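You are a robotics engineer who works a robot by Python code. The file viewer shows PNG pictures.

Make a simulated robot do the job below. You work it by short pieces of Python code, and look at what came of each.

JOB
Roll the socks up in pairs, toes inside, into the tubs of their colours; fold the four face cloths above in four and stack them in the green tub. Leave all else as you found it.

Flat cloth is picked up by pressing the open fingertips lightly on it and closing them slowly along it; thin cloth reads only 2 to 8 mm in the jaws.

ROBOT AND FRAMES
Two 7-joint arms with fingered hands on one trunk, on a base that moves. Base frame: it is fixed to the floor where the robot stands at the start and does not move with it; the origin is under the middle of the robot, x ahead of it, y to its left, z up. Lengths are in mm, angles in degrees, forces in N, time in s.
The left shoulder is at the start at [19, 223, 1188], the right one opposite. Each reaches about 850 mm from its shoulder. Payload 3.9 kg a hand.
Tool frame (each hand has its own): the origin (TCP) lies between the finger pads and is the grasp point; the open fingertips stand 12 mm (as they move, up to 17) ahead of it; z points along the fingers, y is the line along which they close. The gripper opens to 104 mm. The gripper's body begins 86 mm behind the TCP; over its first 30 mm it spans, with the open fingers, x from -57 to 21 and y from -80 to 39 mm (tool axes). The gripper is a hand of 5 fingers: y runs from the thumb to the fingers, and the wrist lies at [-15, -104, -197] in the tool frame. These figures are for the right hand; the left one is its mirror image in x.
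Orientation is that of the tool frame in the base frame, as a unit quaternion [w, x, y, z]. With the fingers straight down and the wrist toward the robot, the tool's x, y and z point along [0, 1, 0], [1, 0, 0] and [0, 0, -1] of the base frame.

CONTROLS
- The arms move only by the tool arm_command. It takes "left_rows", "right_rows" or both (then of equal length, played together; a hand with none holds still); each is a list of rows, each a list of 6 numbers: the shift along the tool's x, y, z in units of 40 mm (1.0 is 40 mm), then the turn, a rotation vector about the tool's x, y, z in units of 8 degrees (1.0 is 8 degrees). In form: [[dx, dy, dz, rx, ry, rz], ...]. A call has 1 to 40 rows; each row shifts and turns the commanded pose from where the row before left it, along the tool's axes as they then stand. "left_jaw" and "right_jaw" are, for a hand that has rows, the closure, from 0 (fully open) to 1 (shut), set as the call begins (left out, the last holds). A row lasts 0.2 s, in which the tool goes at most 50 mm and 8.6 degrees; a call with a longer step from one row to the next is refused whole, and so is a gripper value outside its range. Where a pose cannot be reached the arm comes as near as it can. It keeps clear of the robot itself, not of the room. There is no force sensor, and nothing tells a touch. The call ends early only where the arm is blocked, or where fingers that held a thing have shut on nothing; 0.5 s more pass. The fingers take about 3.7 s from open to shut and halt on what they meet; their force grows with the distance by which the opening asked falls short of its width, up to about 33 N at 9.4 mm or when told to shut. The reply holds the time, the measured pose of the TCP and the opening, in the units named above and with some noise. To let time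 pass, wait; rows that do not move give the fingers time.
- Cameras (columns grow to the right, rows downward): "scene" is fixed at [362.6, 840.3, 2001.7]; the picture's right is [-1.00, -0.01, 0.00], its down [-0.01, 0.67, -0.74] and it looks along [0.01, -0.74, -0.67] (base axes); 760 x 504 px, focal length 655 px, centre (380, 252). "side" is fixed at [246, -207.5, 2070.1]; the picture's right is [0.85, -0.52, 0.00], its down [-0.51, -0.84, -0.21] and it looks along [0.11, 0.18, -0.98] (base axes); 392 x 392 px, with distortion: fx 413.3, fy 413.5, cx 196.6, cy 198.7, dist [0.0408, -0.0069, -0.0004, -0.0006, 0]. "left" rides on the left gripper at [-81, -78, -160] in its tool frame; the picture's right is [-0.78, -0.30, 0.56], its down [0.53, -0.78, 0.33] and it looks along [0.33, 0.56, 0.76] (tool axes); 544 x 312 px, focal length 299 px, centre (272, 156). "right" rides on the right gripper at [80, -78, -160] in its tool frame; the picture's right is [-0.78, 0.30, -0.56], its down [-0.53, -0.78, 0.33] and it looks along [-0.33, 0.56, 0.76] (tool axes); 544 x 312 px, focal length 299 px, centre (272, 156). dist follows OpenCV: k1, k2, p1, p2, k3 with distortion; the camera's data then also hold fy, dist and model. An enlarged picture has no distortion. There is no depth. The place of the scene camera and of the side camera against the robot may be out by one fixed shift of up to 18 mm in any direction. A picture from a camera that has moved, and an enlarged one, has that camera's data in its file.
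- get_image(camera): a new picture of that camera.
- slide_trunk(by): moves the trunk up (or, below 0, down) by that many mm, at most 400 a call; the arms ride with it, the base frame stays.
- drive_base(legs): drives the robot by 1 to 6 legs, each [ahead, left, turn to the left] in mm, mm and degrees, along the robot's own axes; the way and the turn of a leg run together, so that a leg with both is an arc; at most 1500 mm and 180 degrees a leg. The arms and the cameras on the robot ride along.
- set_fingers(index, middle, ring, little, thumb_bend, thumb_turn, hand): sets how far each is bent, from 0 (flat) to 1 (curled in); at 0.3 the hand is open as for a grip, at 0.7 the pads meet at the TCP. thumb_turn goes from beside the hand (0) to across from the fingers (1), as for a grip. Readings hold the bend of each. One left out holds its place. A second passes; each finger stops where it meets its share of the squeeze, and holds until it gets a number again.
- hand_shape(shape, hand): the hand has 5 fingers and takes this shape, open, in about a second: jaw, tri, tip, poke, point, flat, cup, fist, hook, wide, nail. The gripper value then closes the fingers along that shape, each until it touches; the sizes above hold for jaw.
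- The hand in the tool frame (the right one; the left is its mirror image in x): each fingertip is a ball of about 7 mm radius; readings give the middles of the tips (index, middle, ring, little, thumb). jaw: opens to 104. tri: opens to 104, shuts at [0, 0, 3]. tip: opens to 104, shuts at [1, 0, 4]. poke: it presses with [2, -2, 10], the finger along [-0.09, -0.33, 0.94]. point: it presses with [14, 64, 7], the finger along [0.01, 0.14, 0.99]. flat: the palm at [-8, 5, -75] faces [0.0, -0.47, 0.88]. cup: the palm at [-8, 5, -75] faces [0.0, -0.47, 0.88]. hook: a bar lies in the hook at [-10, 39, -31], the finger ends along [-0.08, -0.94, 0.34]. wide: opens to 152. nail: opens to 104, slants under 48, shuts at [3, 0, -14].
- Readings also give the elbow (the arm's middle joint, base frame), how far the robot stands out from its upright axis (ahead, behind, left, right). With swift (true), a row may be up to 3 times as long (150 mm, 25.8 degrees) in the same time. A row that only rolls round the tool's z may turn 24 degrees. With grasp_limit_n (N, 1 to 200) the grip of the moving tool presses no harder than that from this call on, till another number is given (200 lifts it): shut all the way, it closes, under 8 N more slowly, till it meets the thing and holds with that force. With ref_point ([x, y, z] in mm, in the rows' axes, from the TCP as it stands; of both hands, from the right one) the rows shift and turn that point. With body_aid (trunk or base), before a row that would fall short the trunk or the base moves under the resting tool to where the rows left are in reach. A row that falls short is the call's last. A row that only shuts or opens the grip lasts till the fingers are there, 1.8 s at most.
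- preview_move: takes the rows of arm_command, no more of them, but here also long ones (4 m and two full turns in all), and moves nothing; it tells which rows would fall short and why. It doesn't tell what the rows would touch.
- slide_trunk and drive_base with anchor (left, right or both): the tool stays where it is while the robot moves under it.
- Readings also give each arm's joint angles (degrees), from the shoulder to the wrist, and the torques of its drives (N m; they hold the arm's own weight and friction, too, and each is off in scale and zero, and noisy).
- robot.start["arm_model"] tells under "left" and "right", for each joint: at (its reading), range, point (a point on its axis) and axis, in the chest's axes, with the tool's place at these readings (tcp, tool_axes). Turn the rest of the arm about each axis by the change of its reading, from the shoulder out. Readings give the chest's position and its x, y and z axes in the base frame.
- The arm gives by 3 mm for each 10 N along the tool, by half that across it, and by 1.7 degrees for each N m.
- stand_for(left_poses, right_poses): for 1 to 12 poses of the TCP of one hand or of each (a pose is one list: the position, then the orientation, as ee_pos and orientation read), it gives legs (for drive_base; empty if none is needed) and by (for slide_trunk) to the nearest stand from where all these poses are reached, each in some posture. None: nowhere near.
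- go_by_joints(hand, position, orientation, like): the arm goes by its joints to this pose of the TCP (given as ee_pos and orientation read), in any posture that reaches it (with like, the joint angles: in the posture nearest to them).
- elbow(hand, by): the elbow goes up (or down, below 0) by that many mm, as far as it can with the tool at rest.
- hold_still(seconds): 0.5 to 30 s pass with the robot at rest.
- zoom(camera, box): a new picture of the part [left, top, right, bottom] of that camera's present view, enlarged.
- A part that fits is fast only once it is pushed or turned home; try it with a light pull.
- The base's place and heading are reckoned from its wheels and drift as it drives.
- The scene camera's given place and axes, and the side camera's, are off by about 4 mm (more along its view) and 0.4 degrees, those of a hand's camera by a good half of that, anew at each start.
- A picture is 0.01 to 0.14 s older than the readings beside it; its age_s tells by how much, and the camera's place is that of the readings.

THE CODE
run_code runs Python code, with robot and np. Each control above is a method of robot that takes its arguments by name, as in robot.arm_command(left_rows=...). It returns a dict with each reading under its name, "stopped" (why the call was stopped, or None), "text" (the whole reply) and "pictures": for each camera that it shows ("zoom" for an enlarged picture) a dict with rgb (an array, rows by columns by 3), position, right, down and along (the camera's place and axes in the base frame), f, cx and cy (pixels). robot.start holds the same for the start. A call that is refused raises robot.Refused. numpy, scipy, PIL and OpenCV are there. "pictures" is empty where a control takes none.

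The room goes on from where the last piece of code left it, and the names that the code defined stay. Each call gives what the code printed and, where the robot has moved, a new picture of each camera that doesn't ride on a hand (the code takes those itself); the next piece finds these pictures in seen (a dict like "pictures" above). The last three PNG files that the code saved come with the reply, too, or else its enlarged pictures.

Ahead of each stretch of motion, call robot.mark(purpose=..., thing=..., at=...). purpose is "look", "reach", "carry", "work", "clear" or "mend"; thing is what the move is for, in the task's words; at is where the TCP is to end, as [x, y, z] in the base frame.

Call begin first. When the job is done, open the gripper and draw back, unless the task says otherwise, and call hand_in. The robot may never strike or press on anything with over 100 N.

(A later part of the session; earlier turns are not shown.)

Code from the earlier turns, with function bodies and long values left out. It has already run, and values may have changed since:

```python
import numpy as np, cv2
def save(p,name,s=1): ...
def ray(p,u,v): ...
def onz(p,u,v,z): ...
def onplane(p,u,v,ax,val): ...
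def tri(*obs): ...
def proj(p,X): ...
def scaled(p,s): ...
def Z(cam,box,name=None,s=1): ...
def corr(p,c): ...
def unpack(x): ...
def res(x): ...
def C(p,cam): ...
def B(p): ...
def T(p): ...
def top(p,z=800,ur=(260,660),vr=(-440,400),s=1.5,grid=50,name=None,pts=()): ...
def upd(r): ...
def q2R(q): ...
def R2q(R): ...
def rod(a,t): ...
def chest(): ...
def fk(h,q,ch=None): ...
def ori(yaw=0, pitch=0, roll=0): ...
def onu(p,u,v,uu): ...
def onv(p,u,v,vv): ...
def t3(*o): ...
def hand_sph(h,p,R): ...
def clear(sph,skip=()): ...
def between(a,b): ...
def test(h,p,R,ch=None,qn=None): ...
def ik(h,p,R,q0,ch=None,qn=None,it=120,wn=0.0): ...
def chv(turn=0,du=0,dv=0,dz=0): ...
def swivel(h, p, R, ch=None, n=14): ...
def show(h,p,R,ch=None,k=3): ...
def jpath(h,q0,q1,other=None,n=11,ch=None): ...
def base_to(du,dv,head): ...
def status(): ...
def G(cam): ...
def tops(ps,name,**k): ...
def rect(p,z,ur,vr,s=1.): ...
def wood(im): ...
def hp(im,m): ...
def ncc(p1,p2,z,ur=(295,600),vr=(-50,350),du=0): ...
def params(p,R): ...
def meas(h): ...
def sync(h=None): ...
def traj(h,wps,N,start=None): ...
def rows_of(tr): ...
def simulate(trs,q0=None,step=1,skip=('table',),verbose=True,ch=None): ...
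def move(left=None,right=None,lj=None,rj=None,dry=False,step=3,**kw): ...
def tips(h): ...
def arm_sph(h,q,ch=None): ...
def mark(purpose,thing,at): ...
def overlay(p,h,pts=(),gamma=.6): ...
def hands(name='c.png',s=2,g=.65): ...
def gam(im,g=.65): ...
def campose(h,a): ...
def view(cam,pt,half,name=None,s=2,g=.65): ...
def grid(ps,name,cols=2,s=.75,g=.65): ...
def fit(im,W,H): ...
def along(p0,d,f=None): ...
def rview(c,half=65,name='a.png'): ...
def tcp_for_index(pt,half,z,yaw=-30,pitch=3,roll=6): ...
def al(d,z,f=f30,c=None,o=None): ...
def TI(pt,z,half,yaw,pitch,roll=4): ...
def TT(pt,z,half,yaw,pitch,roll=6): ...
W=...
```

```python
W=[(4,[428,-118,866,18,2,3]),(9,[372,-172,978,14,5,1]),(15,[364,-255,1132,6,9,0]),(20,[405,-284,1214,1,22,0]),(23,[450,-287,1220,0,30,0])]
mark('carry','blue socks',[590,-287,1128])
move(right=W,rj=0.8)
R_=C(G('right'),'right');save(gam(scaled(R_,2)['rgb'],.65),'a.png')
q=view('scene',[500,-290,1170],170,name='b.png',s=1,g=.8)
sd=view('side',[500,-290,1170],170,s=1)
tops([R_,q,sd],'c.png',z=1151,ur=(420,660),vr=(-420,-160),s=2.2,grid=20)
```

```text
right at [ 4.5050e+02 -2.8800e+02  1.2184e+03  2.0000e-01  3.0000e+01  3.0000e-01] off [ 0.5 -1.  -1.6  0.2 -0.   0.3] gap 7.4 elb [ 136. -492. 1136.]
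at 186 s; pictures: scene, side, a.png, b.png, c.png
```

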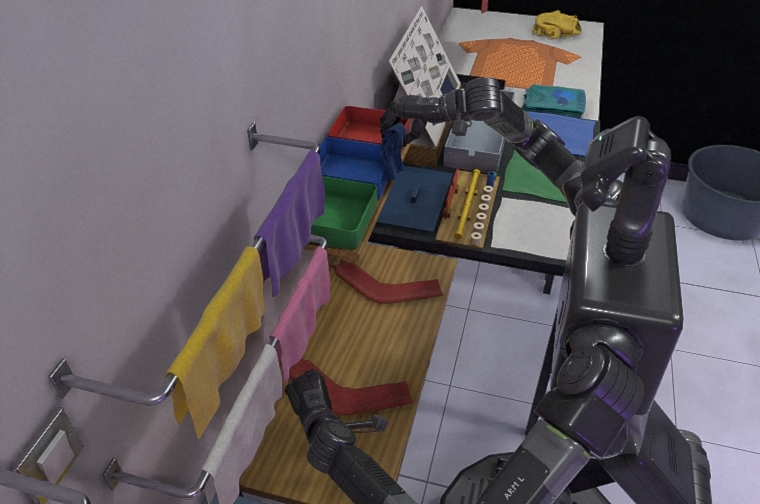

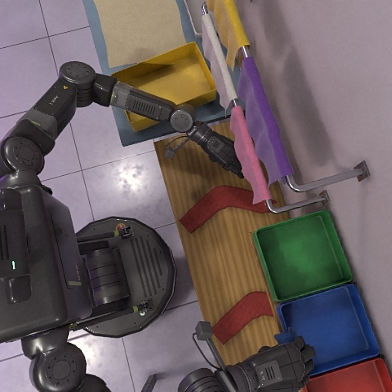

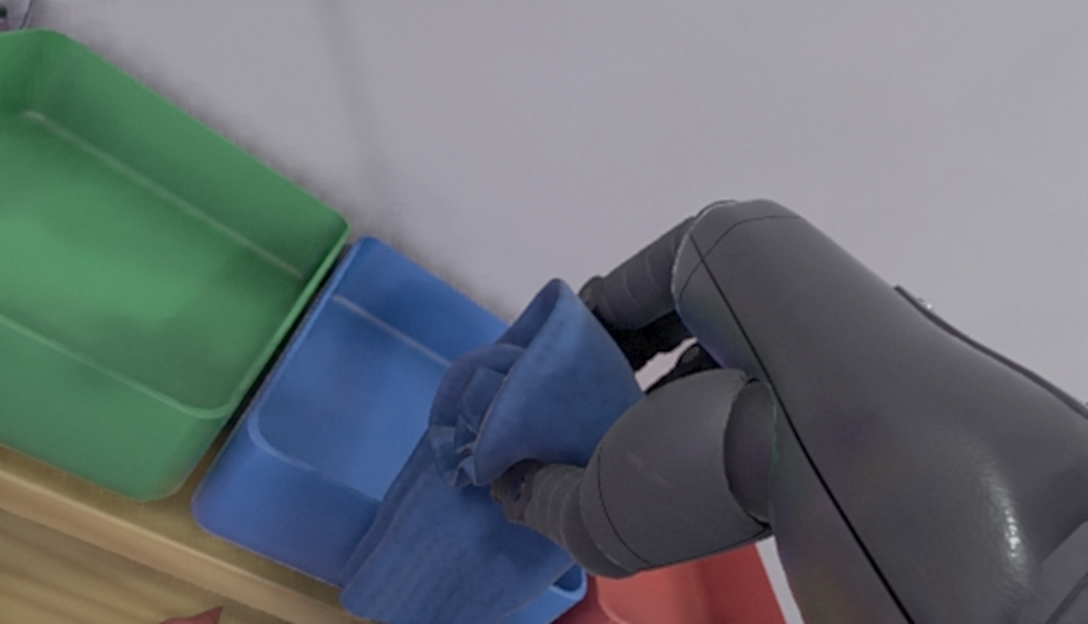

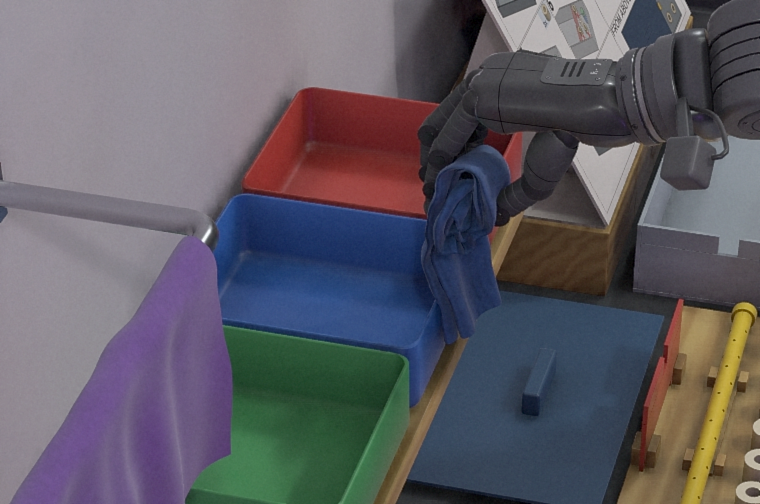

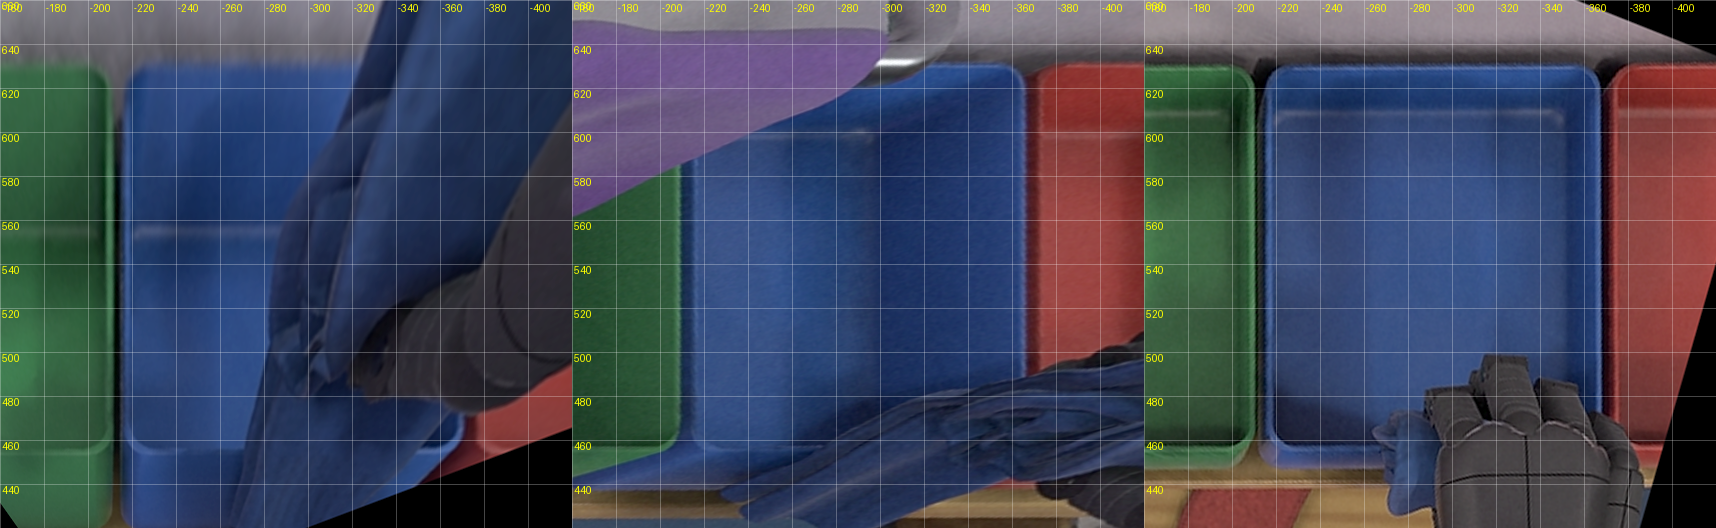

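```python
W=[(4,[510,-284,1208,0,34,0]),(9,[568,-282,1165,0,38,0]),(13,[586,-282,1132,0,39,0]),(15,[587,-282,1125,0,39,0])]
move(right=W)
print(tips('right'))
a=view('right',[570,-285,1115],85);q=view('scene',[550,-290,1130],110,s=1,g=.8)
grid([a,q],'a.png',cols=1,s=1)
```

```text
right at [ 5.8620e+02 -2.8160e+02  1.1261e+03  2.0000e-01  3.9100e+01  1.0000e-01] off [-0.8  0.4  1.1  0.2  0.1  0.1] gap 7.7 elb [ 165. -454. 1069.]
[[ 598.1 -275.3 1129.1]
 [ 596.9 -292.2 1128.5]
 [ 589.5 -309.4 1129.1]
 [ 582.4 -324.2 1138.3]
 [ 576.7 -281.5 1115.1]]
at 190 s; pictures: scene, side, a.png
```

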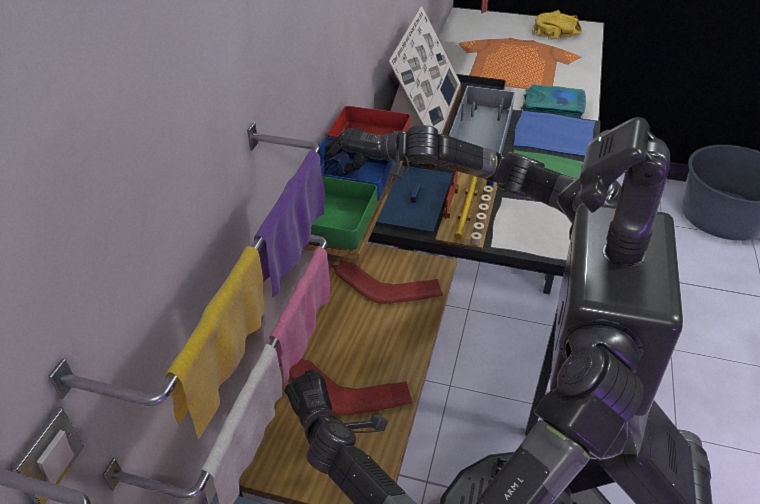

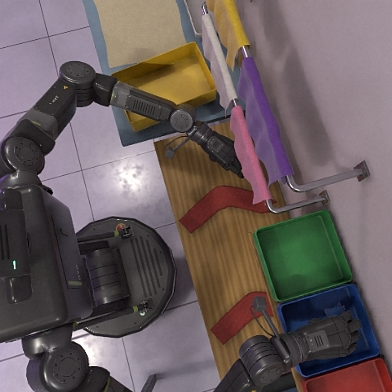

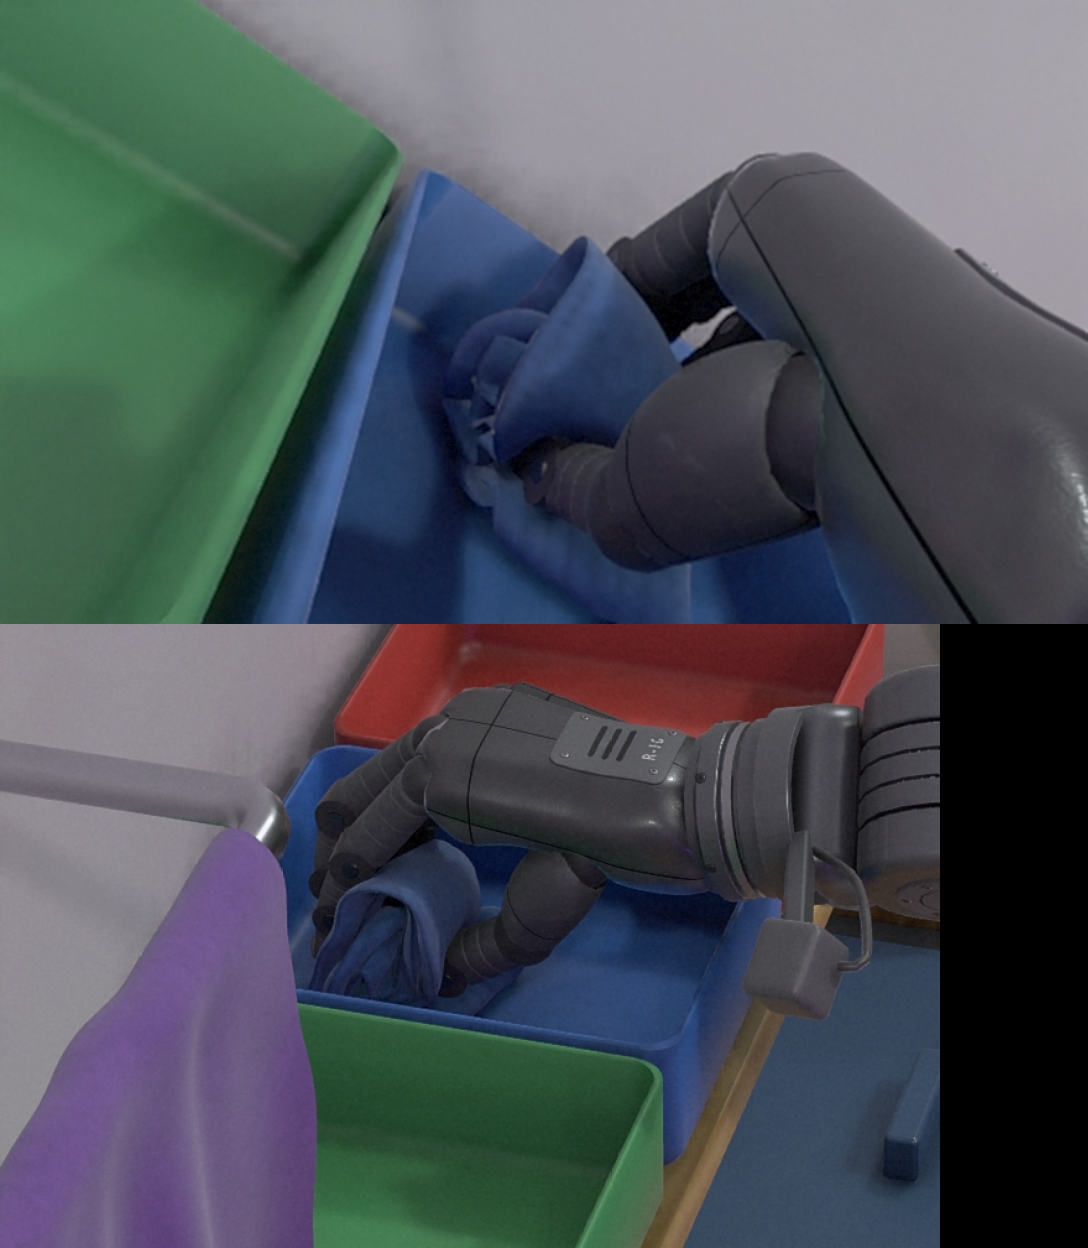

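```python
sd=view('side',[560,-285,1105],90,s=2);R_=C(G('right'),'right');a=view('right',[540,-285,1105],95)
save(np.hstack([gam(sd['rgb'],.55),fit(gam(a['rgb'],.5),1088,sd['rgb'].shape[0])]),'a.png')
tops([R_,sd],'b.png',z=1103,ur=(450,640),vr=(-380,-200),s=3.5,grid=20)
```

```text
at 190 s; pictures: a.png, b.png
```

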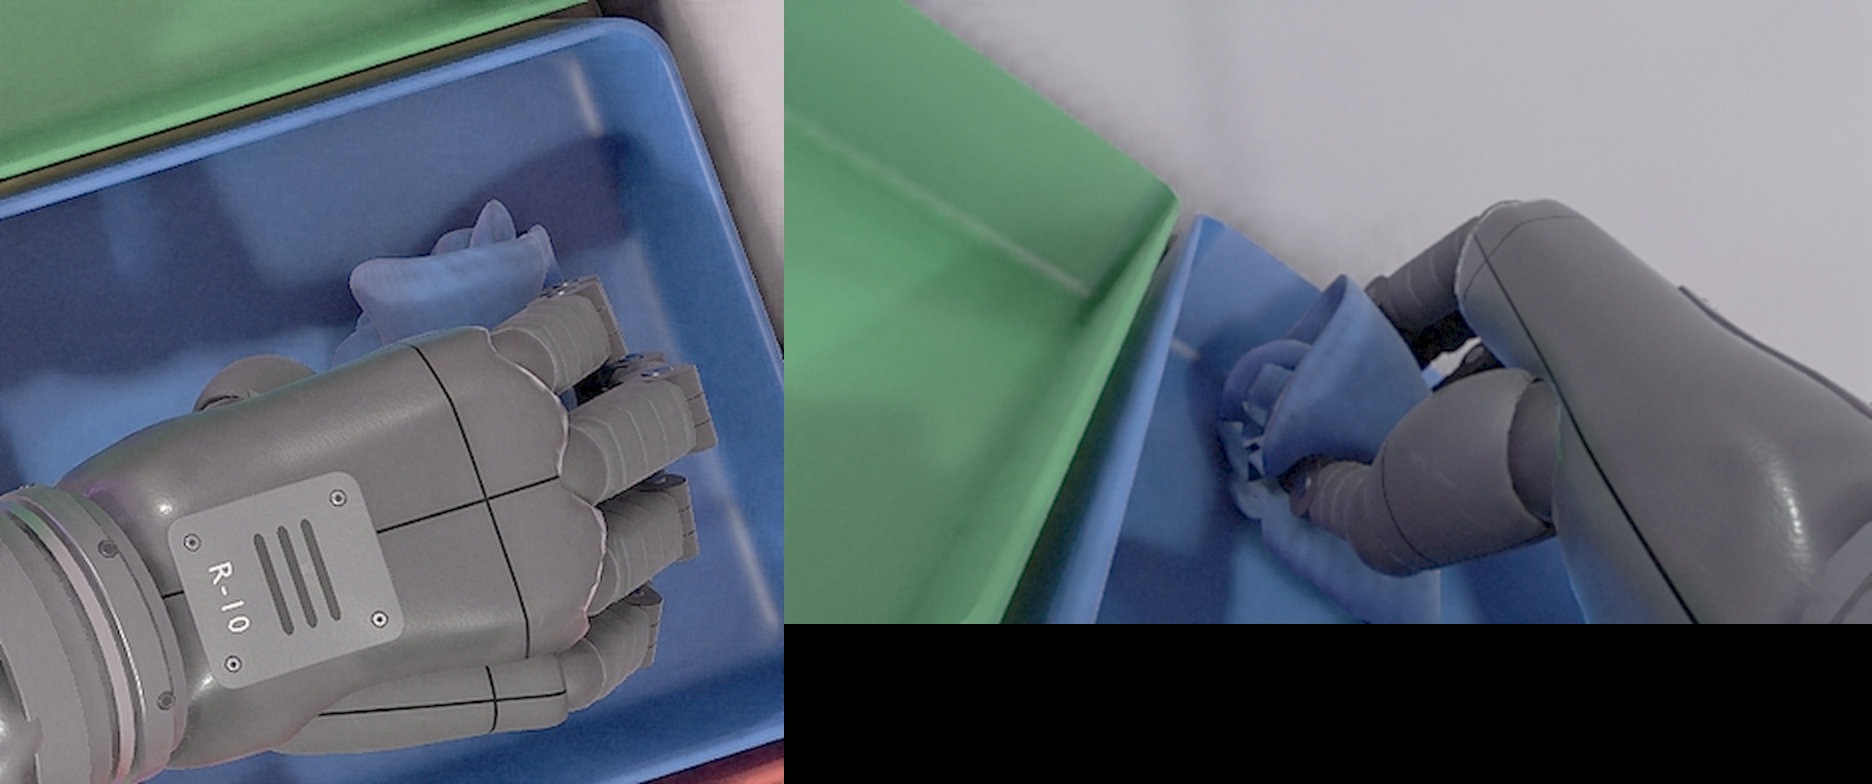

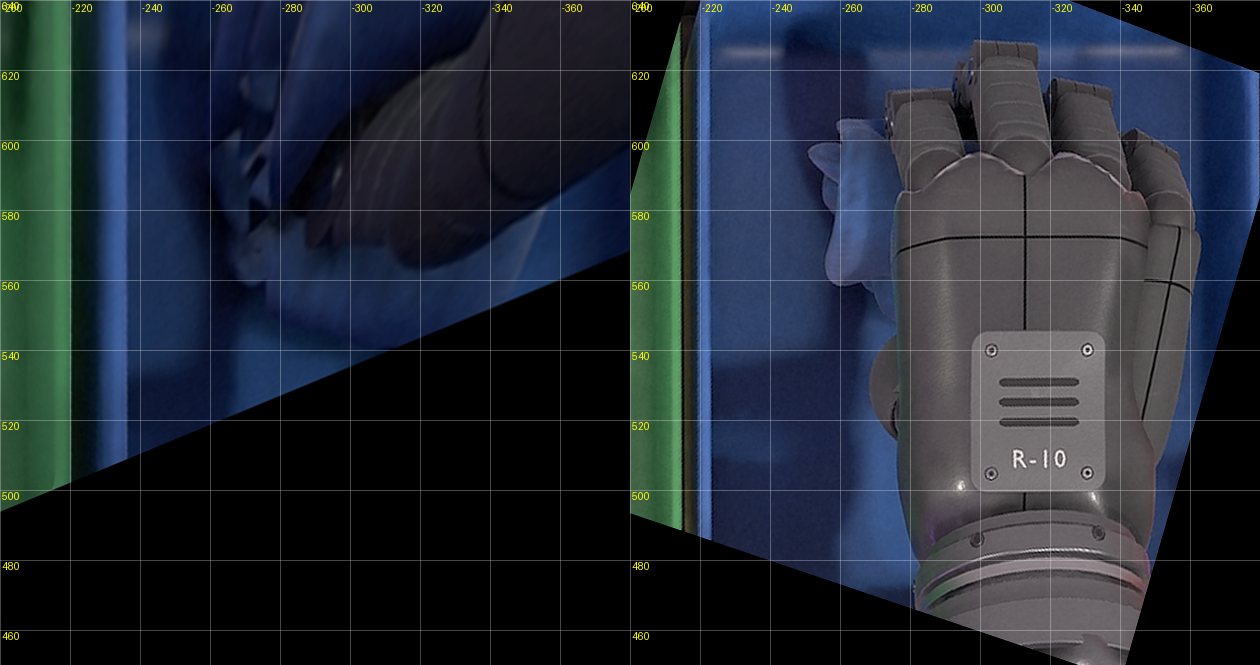

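```python
W=[(1,[586,-282,1126,0,38,0]),(5,[578.4,-282,1132,0,28,0]),(10,[565.5,-282,1139,0,21,0]),(15,[553,-282,1147,0,17,0]),(20,[530,-280,1205,0,17,0]),(23,[490,-278,1222,0,17,0])]
mark('clear','blue socks',W[-1][1])
move(right=W,rj=0.17)
sd=view('side',[560,-285,1105],90,s=2);R_=C(G('right'),'right');a=view('right',[570,-285,1115],75);q=view('scene',[560,-290,1120],80,s=1)
save(np.hstack([gam(sd['rgb'],.55),fit(gam(a['rgb'],.5),1088,sd['rgb'].shape[0])]),'a.png')
save(gam(scaled(q,1.5)['rgb'],.55),'b.png')
```

```text
right at [ 4.9040e+02 -2.7840e+02  1.2205e+03  2.0000e-01  1.7200e+01  2.0000e-01] off [ 0.4 -0.4 -1.5  0.2  0.2  0.2] gap 86.4 elb [ 200. -451. 1155.]
at 195 s; pictures: scene, side, a.png, b.png
```

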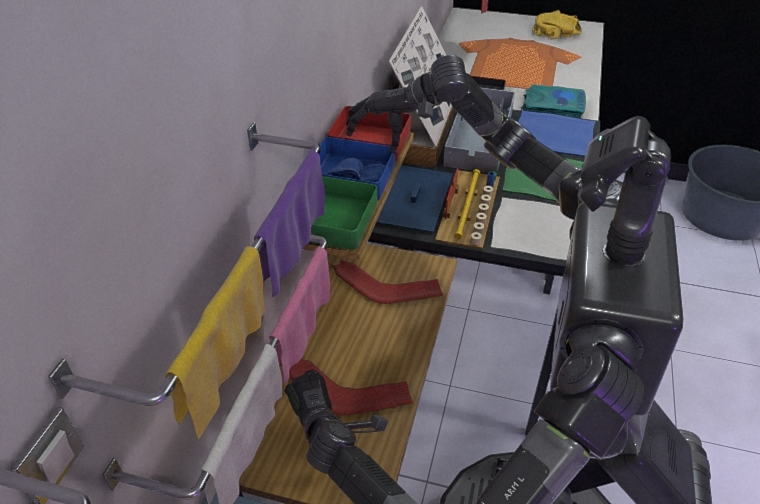

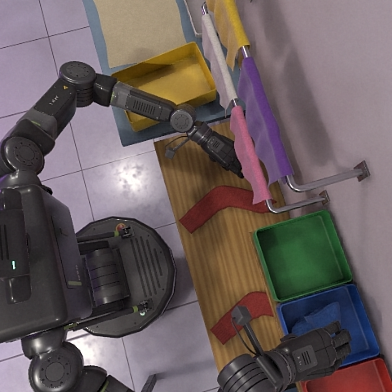

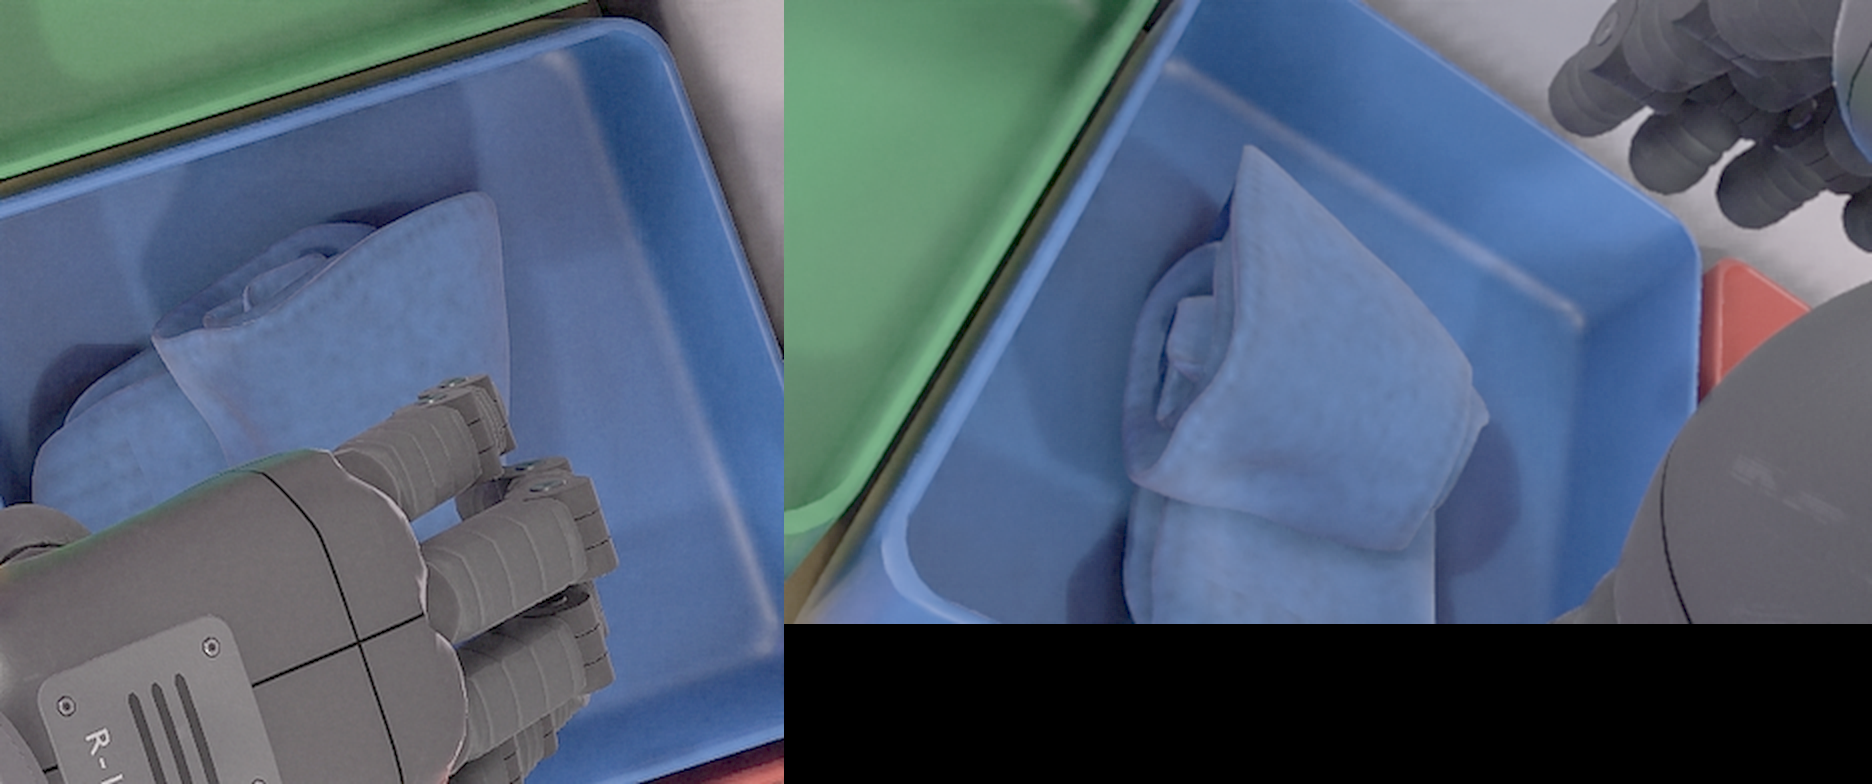

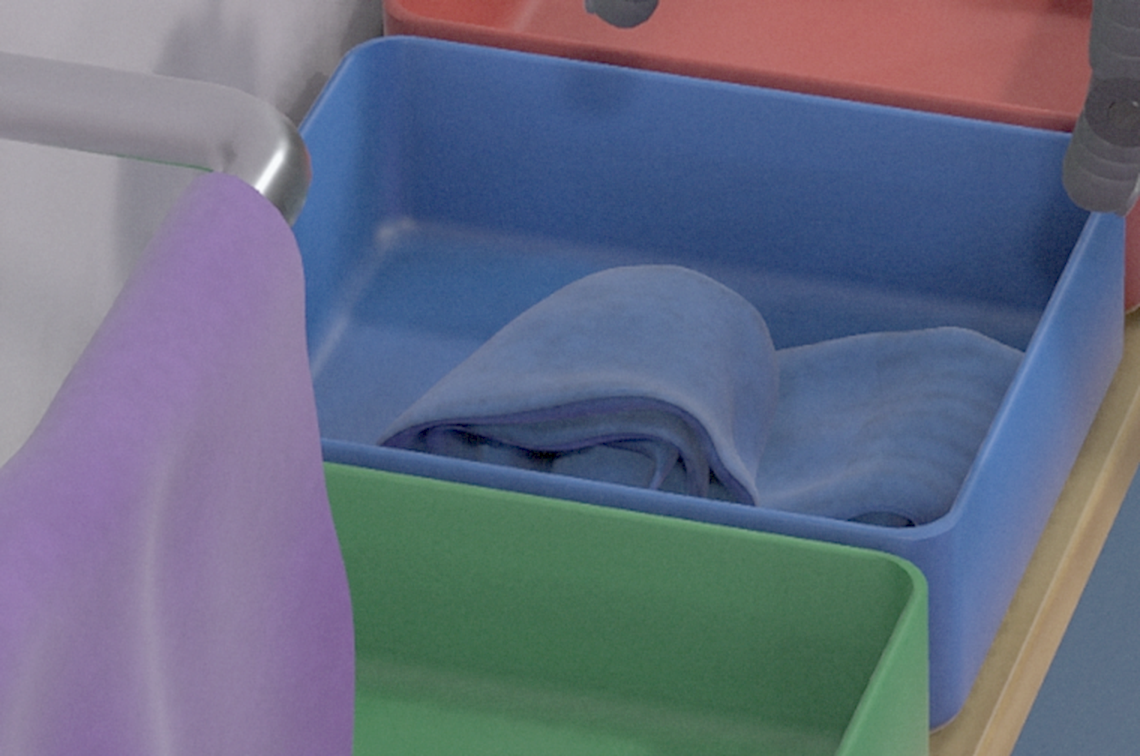

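```python
R_=C(G('right'),'right');sd=view('side',[540,-285,1105],100,s=2);q=view('scene',[545,-290,1115],85,s=1)
tops([R_,sd,q],'a.png',z=1105,ur=(440,640),vr=(-380,-200),s=3.2,grid=20)
tops([R_,sd,q],'b.png',z=1125,ur=(440,640),vr=(-380,-200),s=3.2,grid=20)
save(gam(scaled(R_,2.5)['rgb'],.5),'c.png')
```

```text
at 195 s; pictures: a.png, b.png, c.png
```

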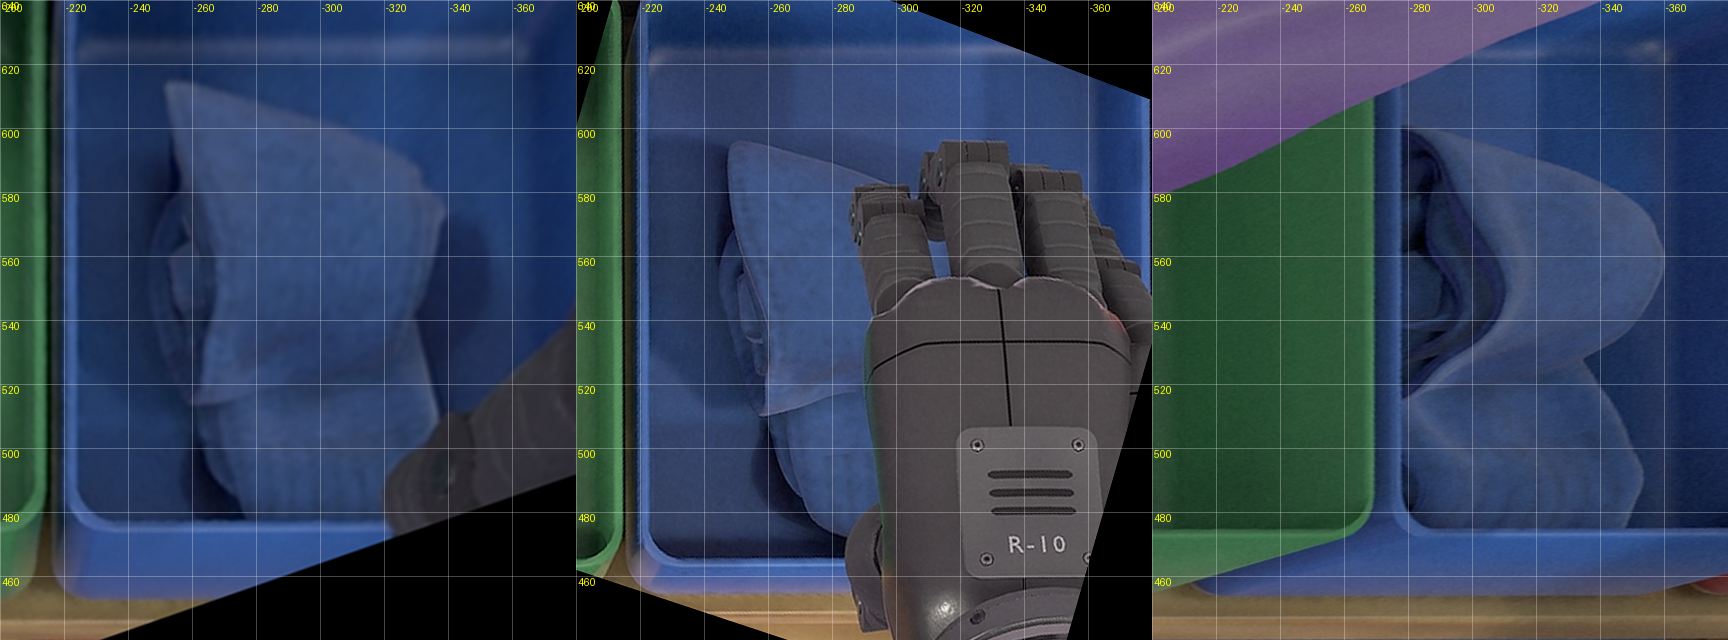

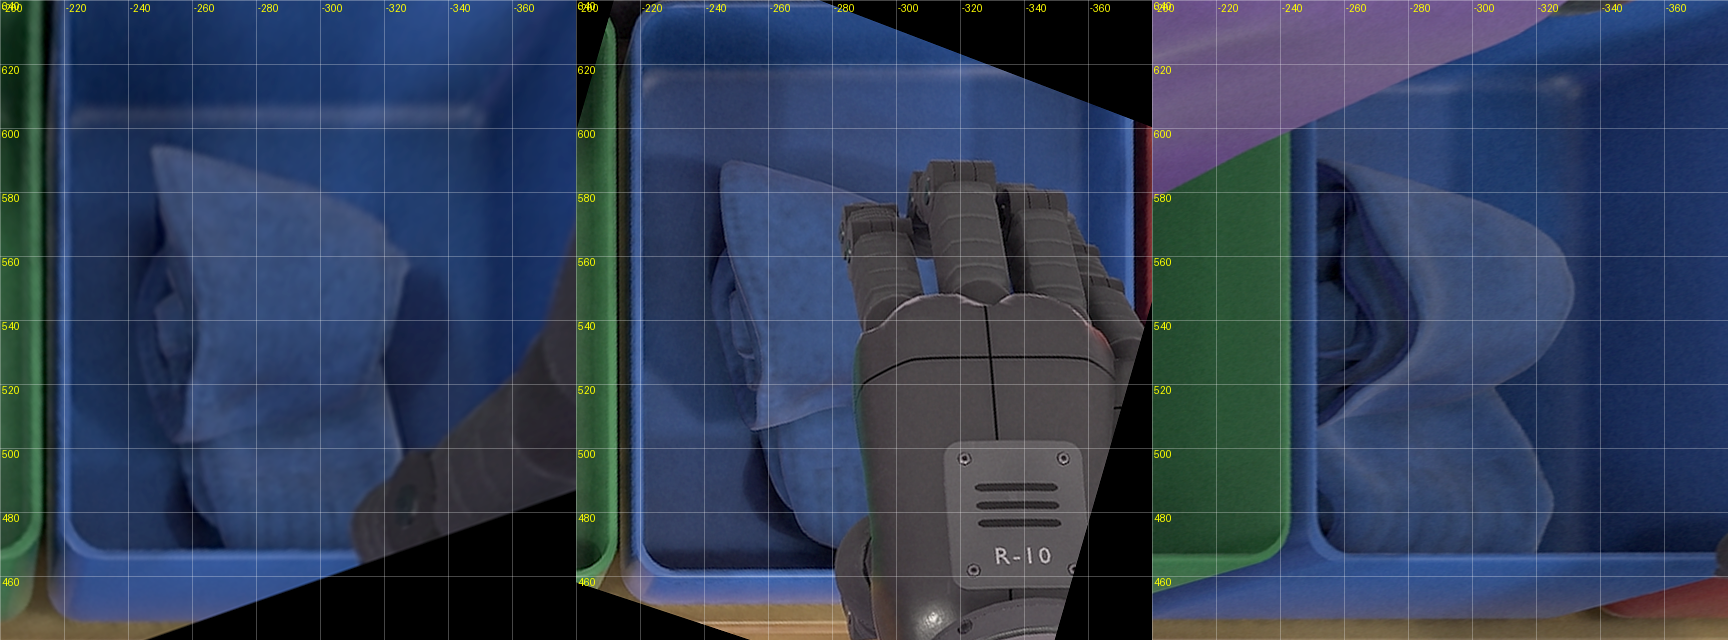

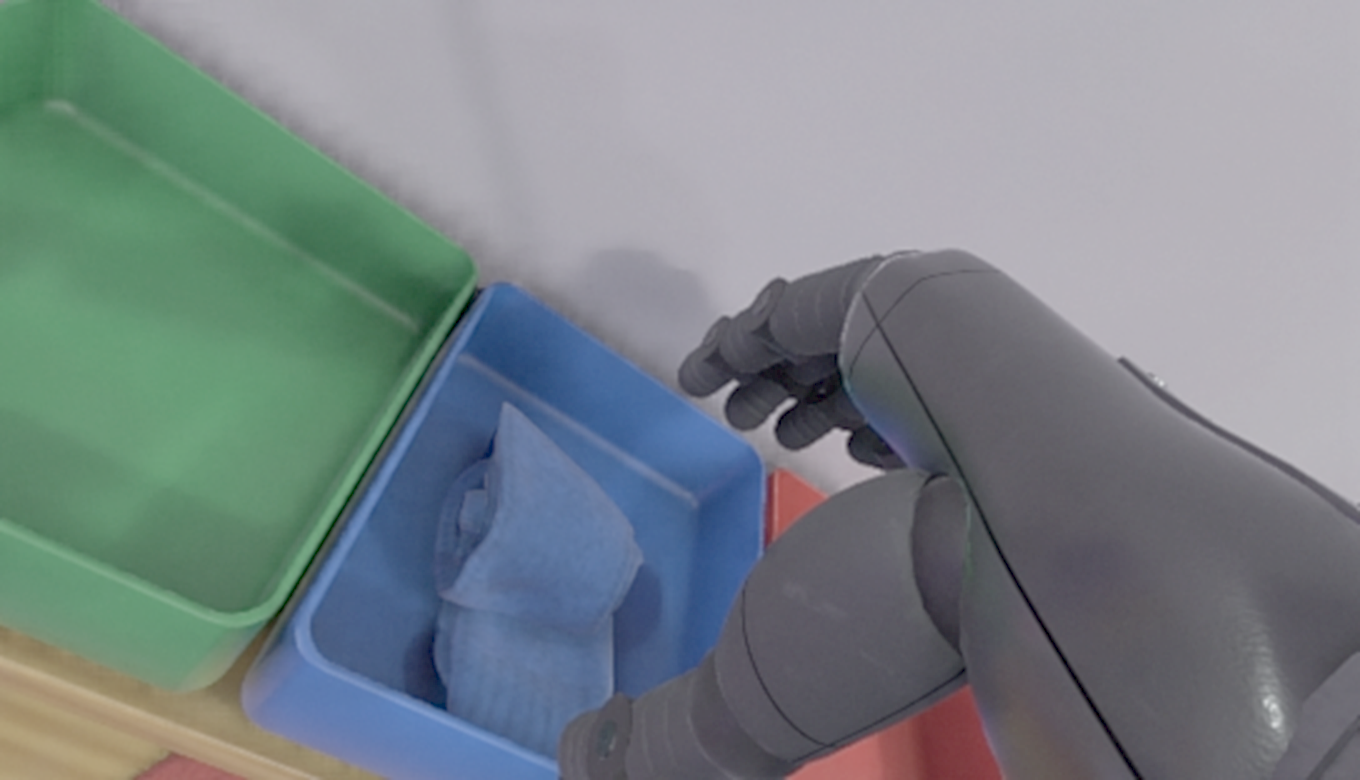

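```python
P1=TT((549,-280),1121,21.5,-5,4,4);print(np.round(P1,1))
W=[(6,[545,-280,1200,-3,12,2]),(11,[P1[0],P1[1],1158,-5,6,4]),(16,P1)]
_=move(right=W,dry=True)
mark('mend','blue socks',P1)
move(right=W,rj=0.72)
print(tips('right'))
a=view('right',[570,-285,1120],75);q=view('scene',[560,-290,1130],85,s=1)
grid([a,q],'a.png',cols=1,s=1,g=.5)
```

```text
[ 570.1 -282.1 1125.7   -5.     4.     4. ]
max step 13.2 1.5
 0 r [ 78  51 -32 108  55 -97  34] e0 [(75, 'tubs', 'thm'), (94, 'wall', 'fm')] | (508, 'fm', 'thm')
 3 r [ 79  48 -34 102  53 -96  33] e0 [(66, 'tubs', 'thm'), (70, 'wall', 'fm')] | (502, 'fm', 'thm')
 6 r [ 80  45 -36  94  51 -95  31] e0 [(35, 'wall', 'fm'), (55, 'tubs', 'thm')] | (493, 'fm', 'thm')
 9 r [ 80  42 -38  87  51 -93  30] e0 [(13, 'wall', 'fm'), (34, 'tubs', 'thm')] | (482, 'fm', 'thm')
12 r [ 78  42 -38  85  51 -92  30] e0 [(5, 'wall', 'fm'), (12, 'tubs', 'thm')] | (470, 'fm', 'thm')
15 r [ 76  42 -39  86  51 -91  31] e0 [(-9, 'tubs', 'thm'), (4, 'wall', 'fm')] | (460, 'fm', 'thm')
16 r [ 75  42 -39  86  51 -91  31] e0 [(-11, 'tubs', 'thm'), (4, 'wall', 'fm')] | (459, 'fm', 'thm')
every row is in reach
right fingertips at the last pose, as now bent (base frame): [[525.0, -435.0, 1124.0], [519.0, -451.0, 1123.0], [514.0, -466.0, 1126.0], [506.0, -480.0, 1140.0], [428.0, -406.0, 1118.0]]
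right at [ 569.8 -282.  1127.9   -4.8    3.9    4.1] off [-0.3  0.   2.2  0.2 -0.1  0.1] gap 28.3 elb [ 235. -412. 1133.]
[[ 592.5 -276.7 1125.7]
 [ 591.3 -294.4 1123.8]
 [ 589.3 -311.1 1127.3]
 [ 589.7 -327.9 1138.4]
 [ 549.7 -279.6 1123.3]]
at 199 s; pictures: scene, side, a.png
```

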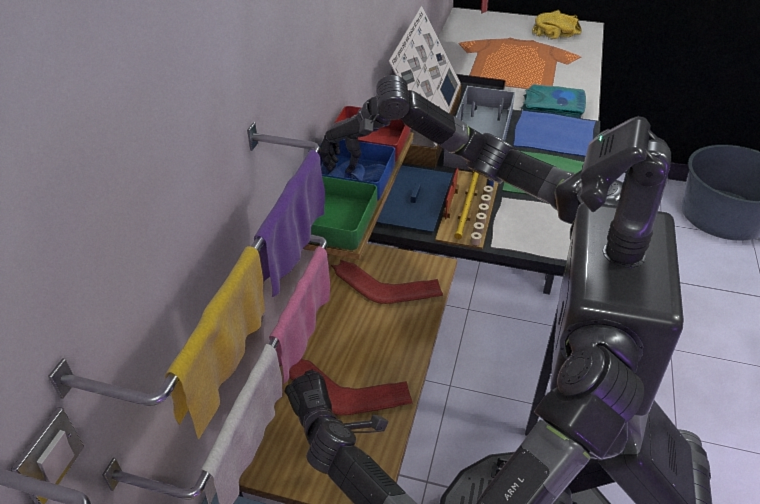

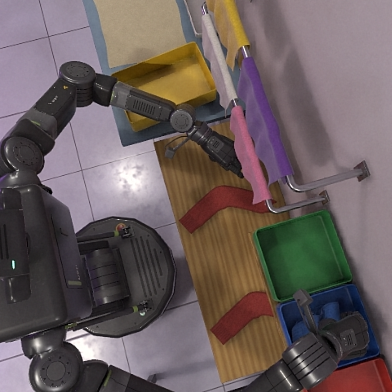

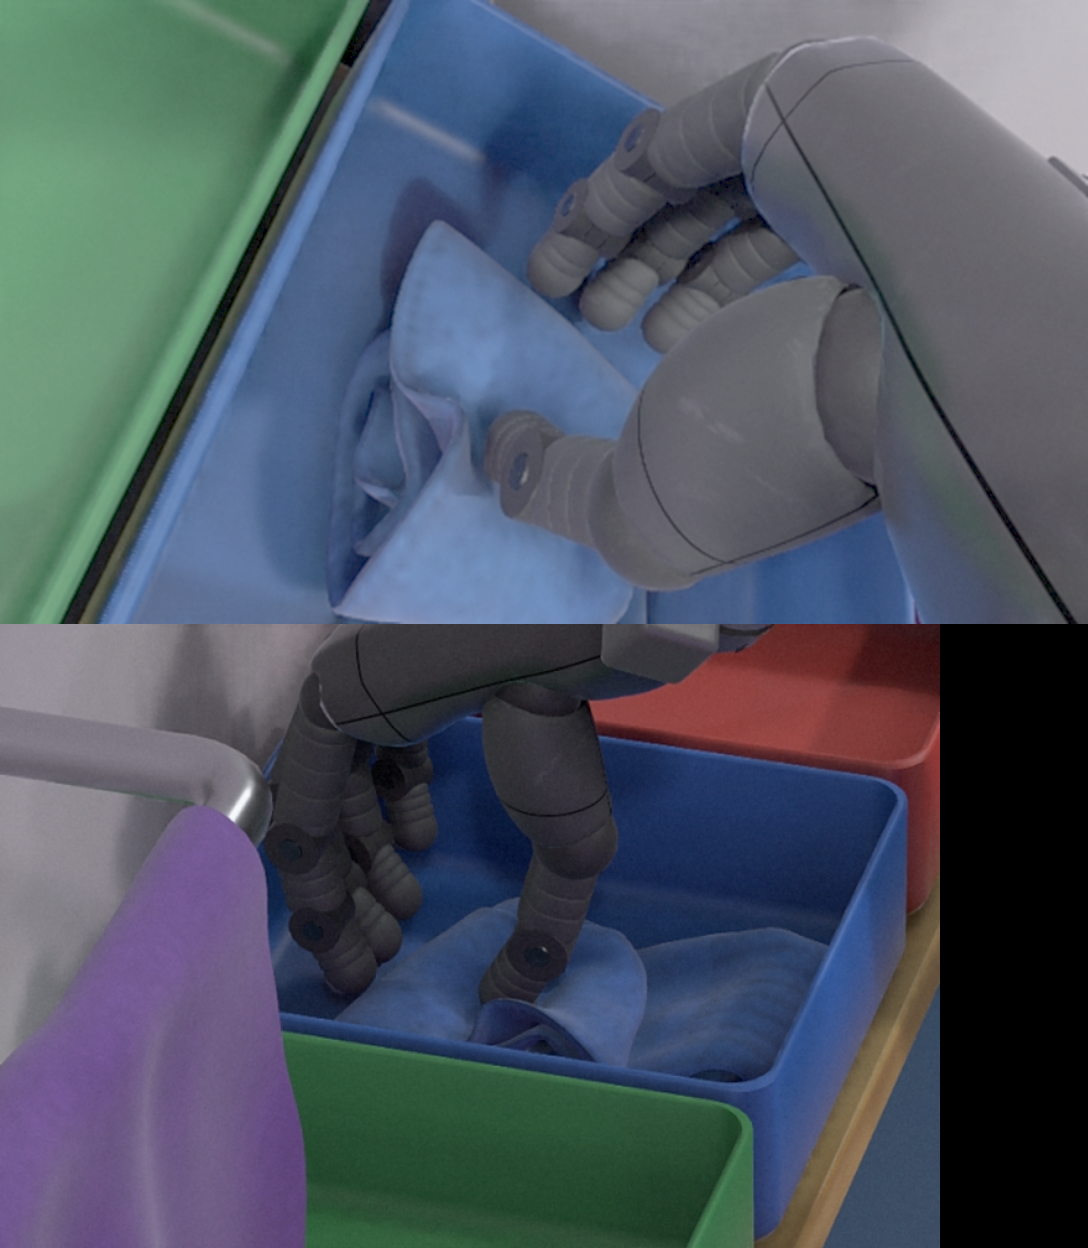

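```python
k=624/504
print(t3((a,637,135),(q,290/k,224/k)), t3((a,567,208),(q,313/k,306/k)), t3((a,519,468),(q,539/k,331/k)))
sd=view('side',[580,-290,1140],70,s=1.5)
tops([sd],'b.png',z=1160,ur=(500,650),vr=(-380,-200),s=4,grid=10)
print(t3((a,400,375),(q,482/k,386/k)))
```

```text
(array([ 605., -273., 1164.]), [1.1, 1.1]) (array([ 600., -274., 1137.]), [0.0, 0.0]) (array([ 536., -275., 1140.]), [0.0, 0.0])
(array([ 544., -246., 1140.]), [0.6, 0.6])
at 200 s; pictures: b.png
```

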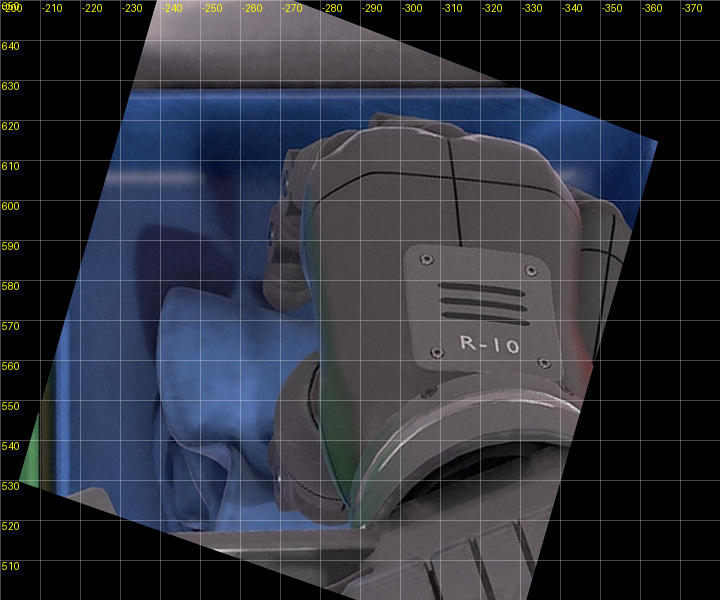

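```python
W=[(2,TT((548,-280),1122,20,-5,-3,4)),(5,TT((548,-280),1122,14.5,-5,0,4)),(8,TT((549,-280),1123,11,-5,14,4)),(10,TT((550,-280),1126,10.5,-5,22,3))]
mark('work','blue socks',[590,-282,1165])
move(right=W,rj=1.0,grasp_limit_n=5)
W=[(3,[570,-282,1150,-4,32,1]),(7,[590,-282,1166,-3,40,0])]
move(right=W)
print(tips('right'))
a=view('right',[560,-285,1130],85);q=view('scene',[560,-290,1130],85,s=1)
grid([a,q],'a.png',cols=1,s=1,g=.5)
```

```text
right at [ 557.5 -281.  1133.6   -5.1   21.8    3. ] off [-1.  -0.1  0.7 -0.1 -0.2 -0. ] gap 0.0 elb [ 192. -446. 1104.]
right at [ 590.6 -282.6 1164.4   -3.    39.8    0. ] off [ 0.6 -0.6 -1.6  0.  -0.2  0. ] gap 0.0 elb [ 183. -448. 1087.]
[[ 595.2 -275.6 1162.6]
 [ 597.1 -294.2 1163.3]
 [ 588.8 -310.4 1162.6]
 [ 581.4 -323.7 1174.4]
 [ 583.1 -282.1 1153.6]]
at 204 s; pictures: scene, side, a.png
```

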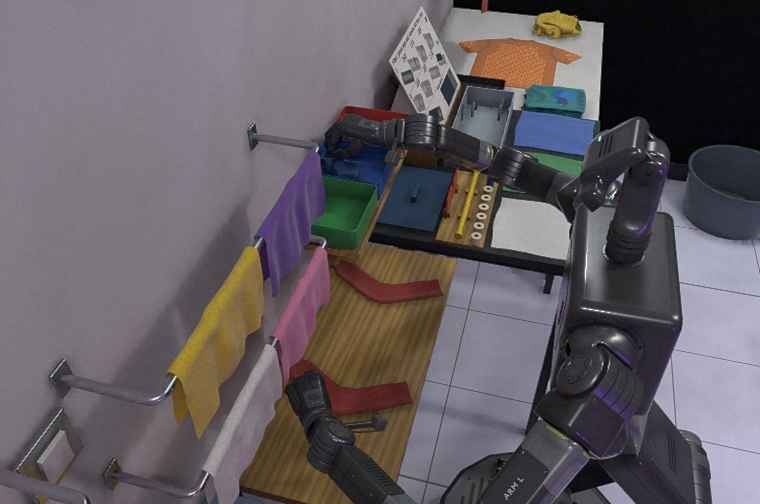

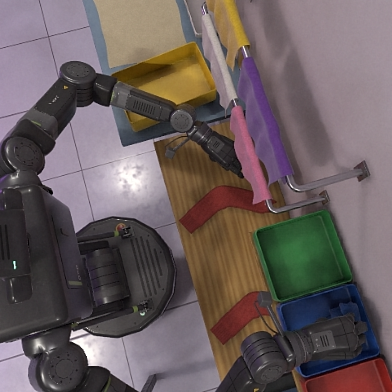

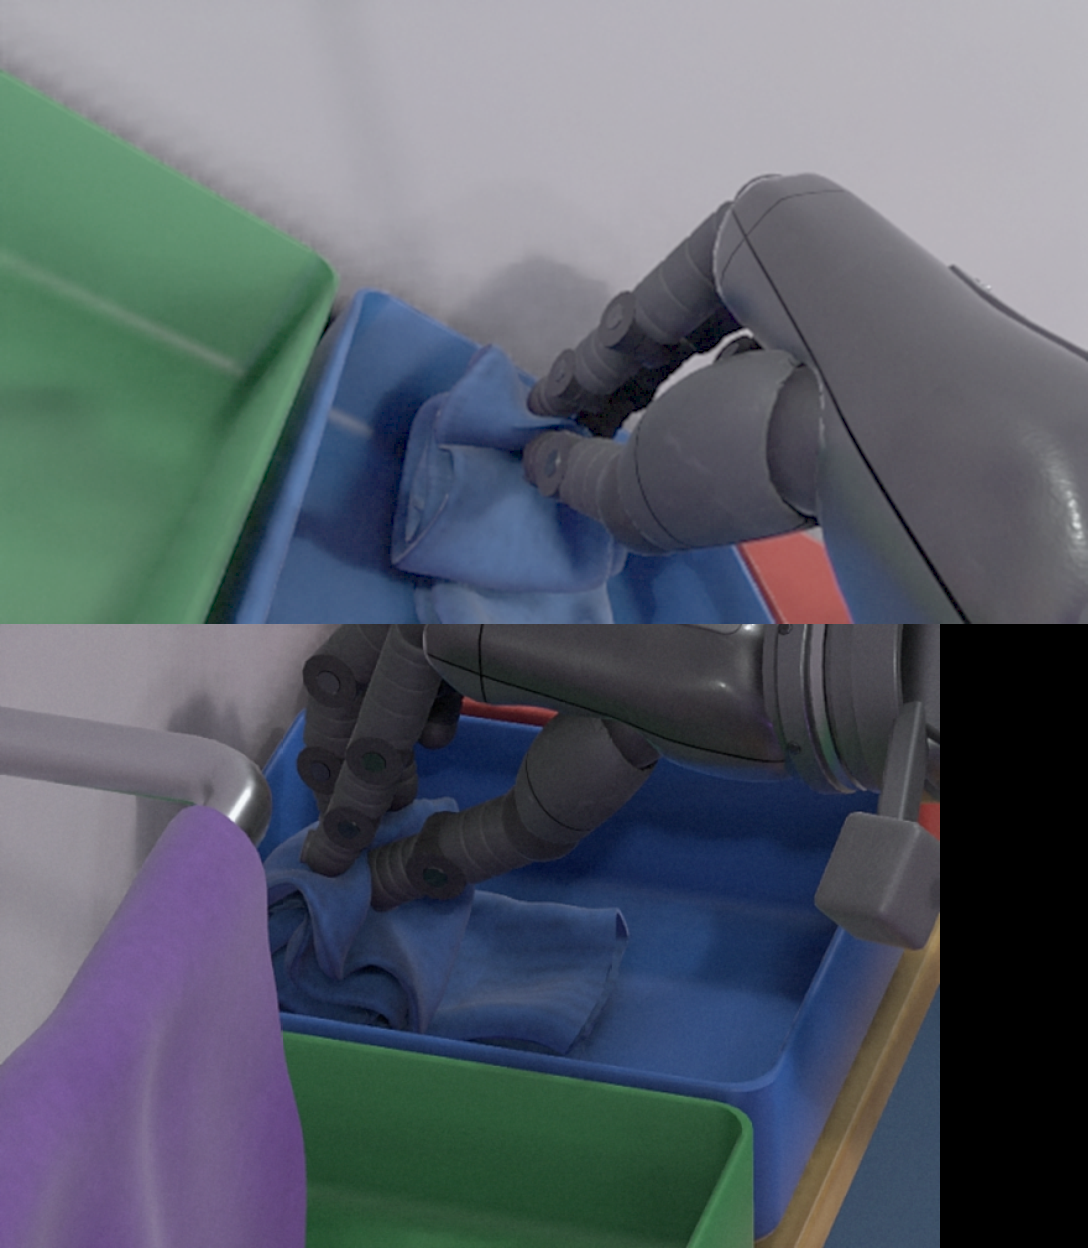

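```python
W=[(5,[556,-283,1163,-2,37,0]),(11,[524,-284,1148,0,30,0])]
mark('work','blue socks',W[-1][1])
move(right=W)
print(tips('right'))
a=view('right',[540,-285,1130],85);q=view('scene',[545,-290,1130],85,s=1);sd=view('side',[545,-290,1120],90,s=1.5)
grid([a,q,sd],'a.png',cols=2,s=.8,g=.5)
```

```text
right at [ 5.2430e+02 -2.8470e+02  1.1465e+03  1.0000e-01  3.0400e+01 -1.0000e-01] off [ 0.3 -0.7 -1.5  0.1  0.4 -0.1] gap 0.0 elb [ 150. -475. 1101.]
[[ 528.2 -277.5 1144. ]
 [ 531.1 -296.  1144.2]
 [ 523.7 -312.6 1144.9]
 [ 519.  -326.2 1157.6]
 [ 515.1 -284.7 1137. ]]
at 206 s; pictures: scene, side, a.png
```

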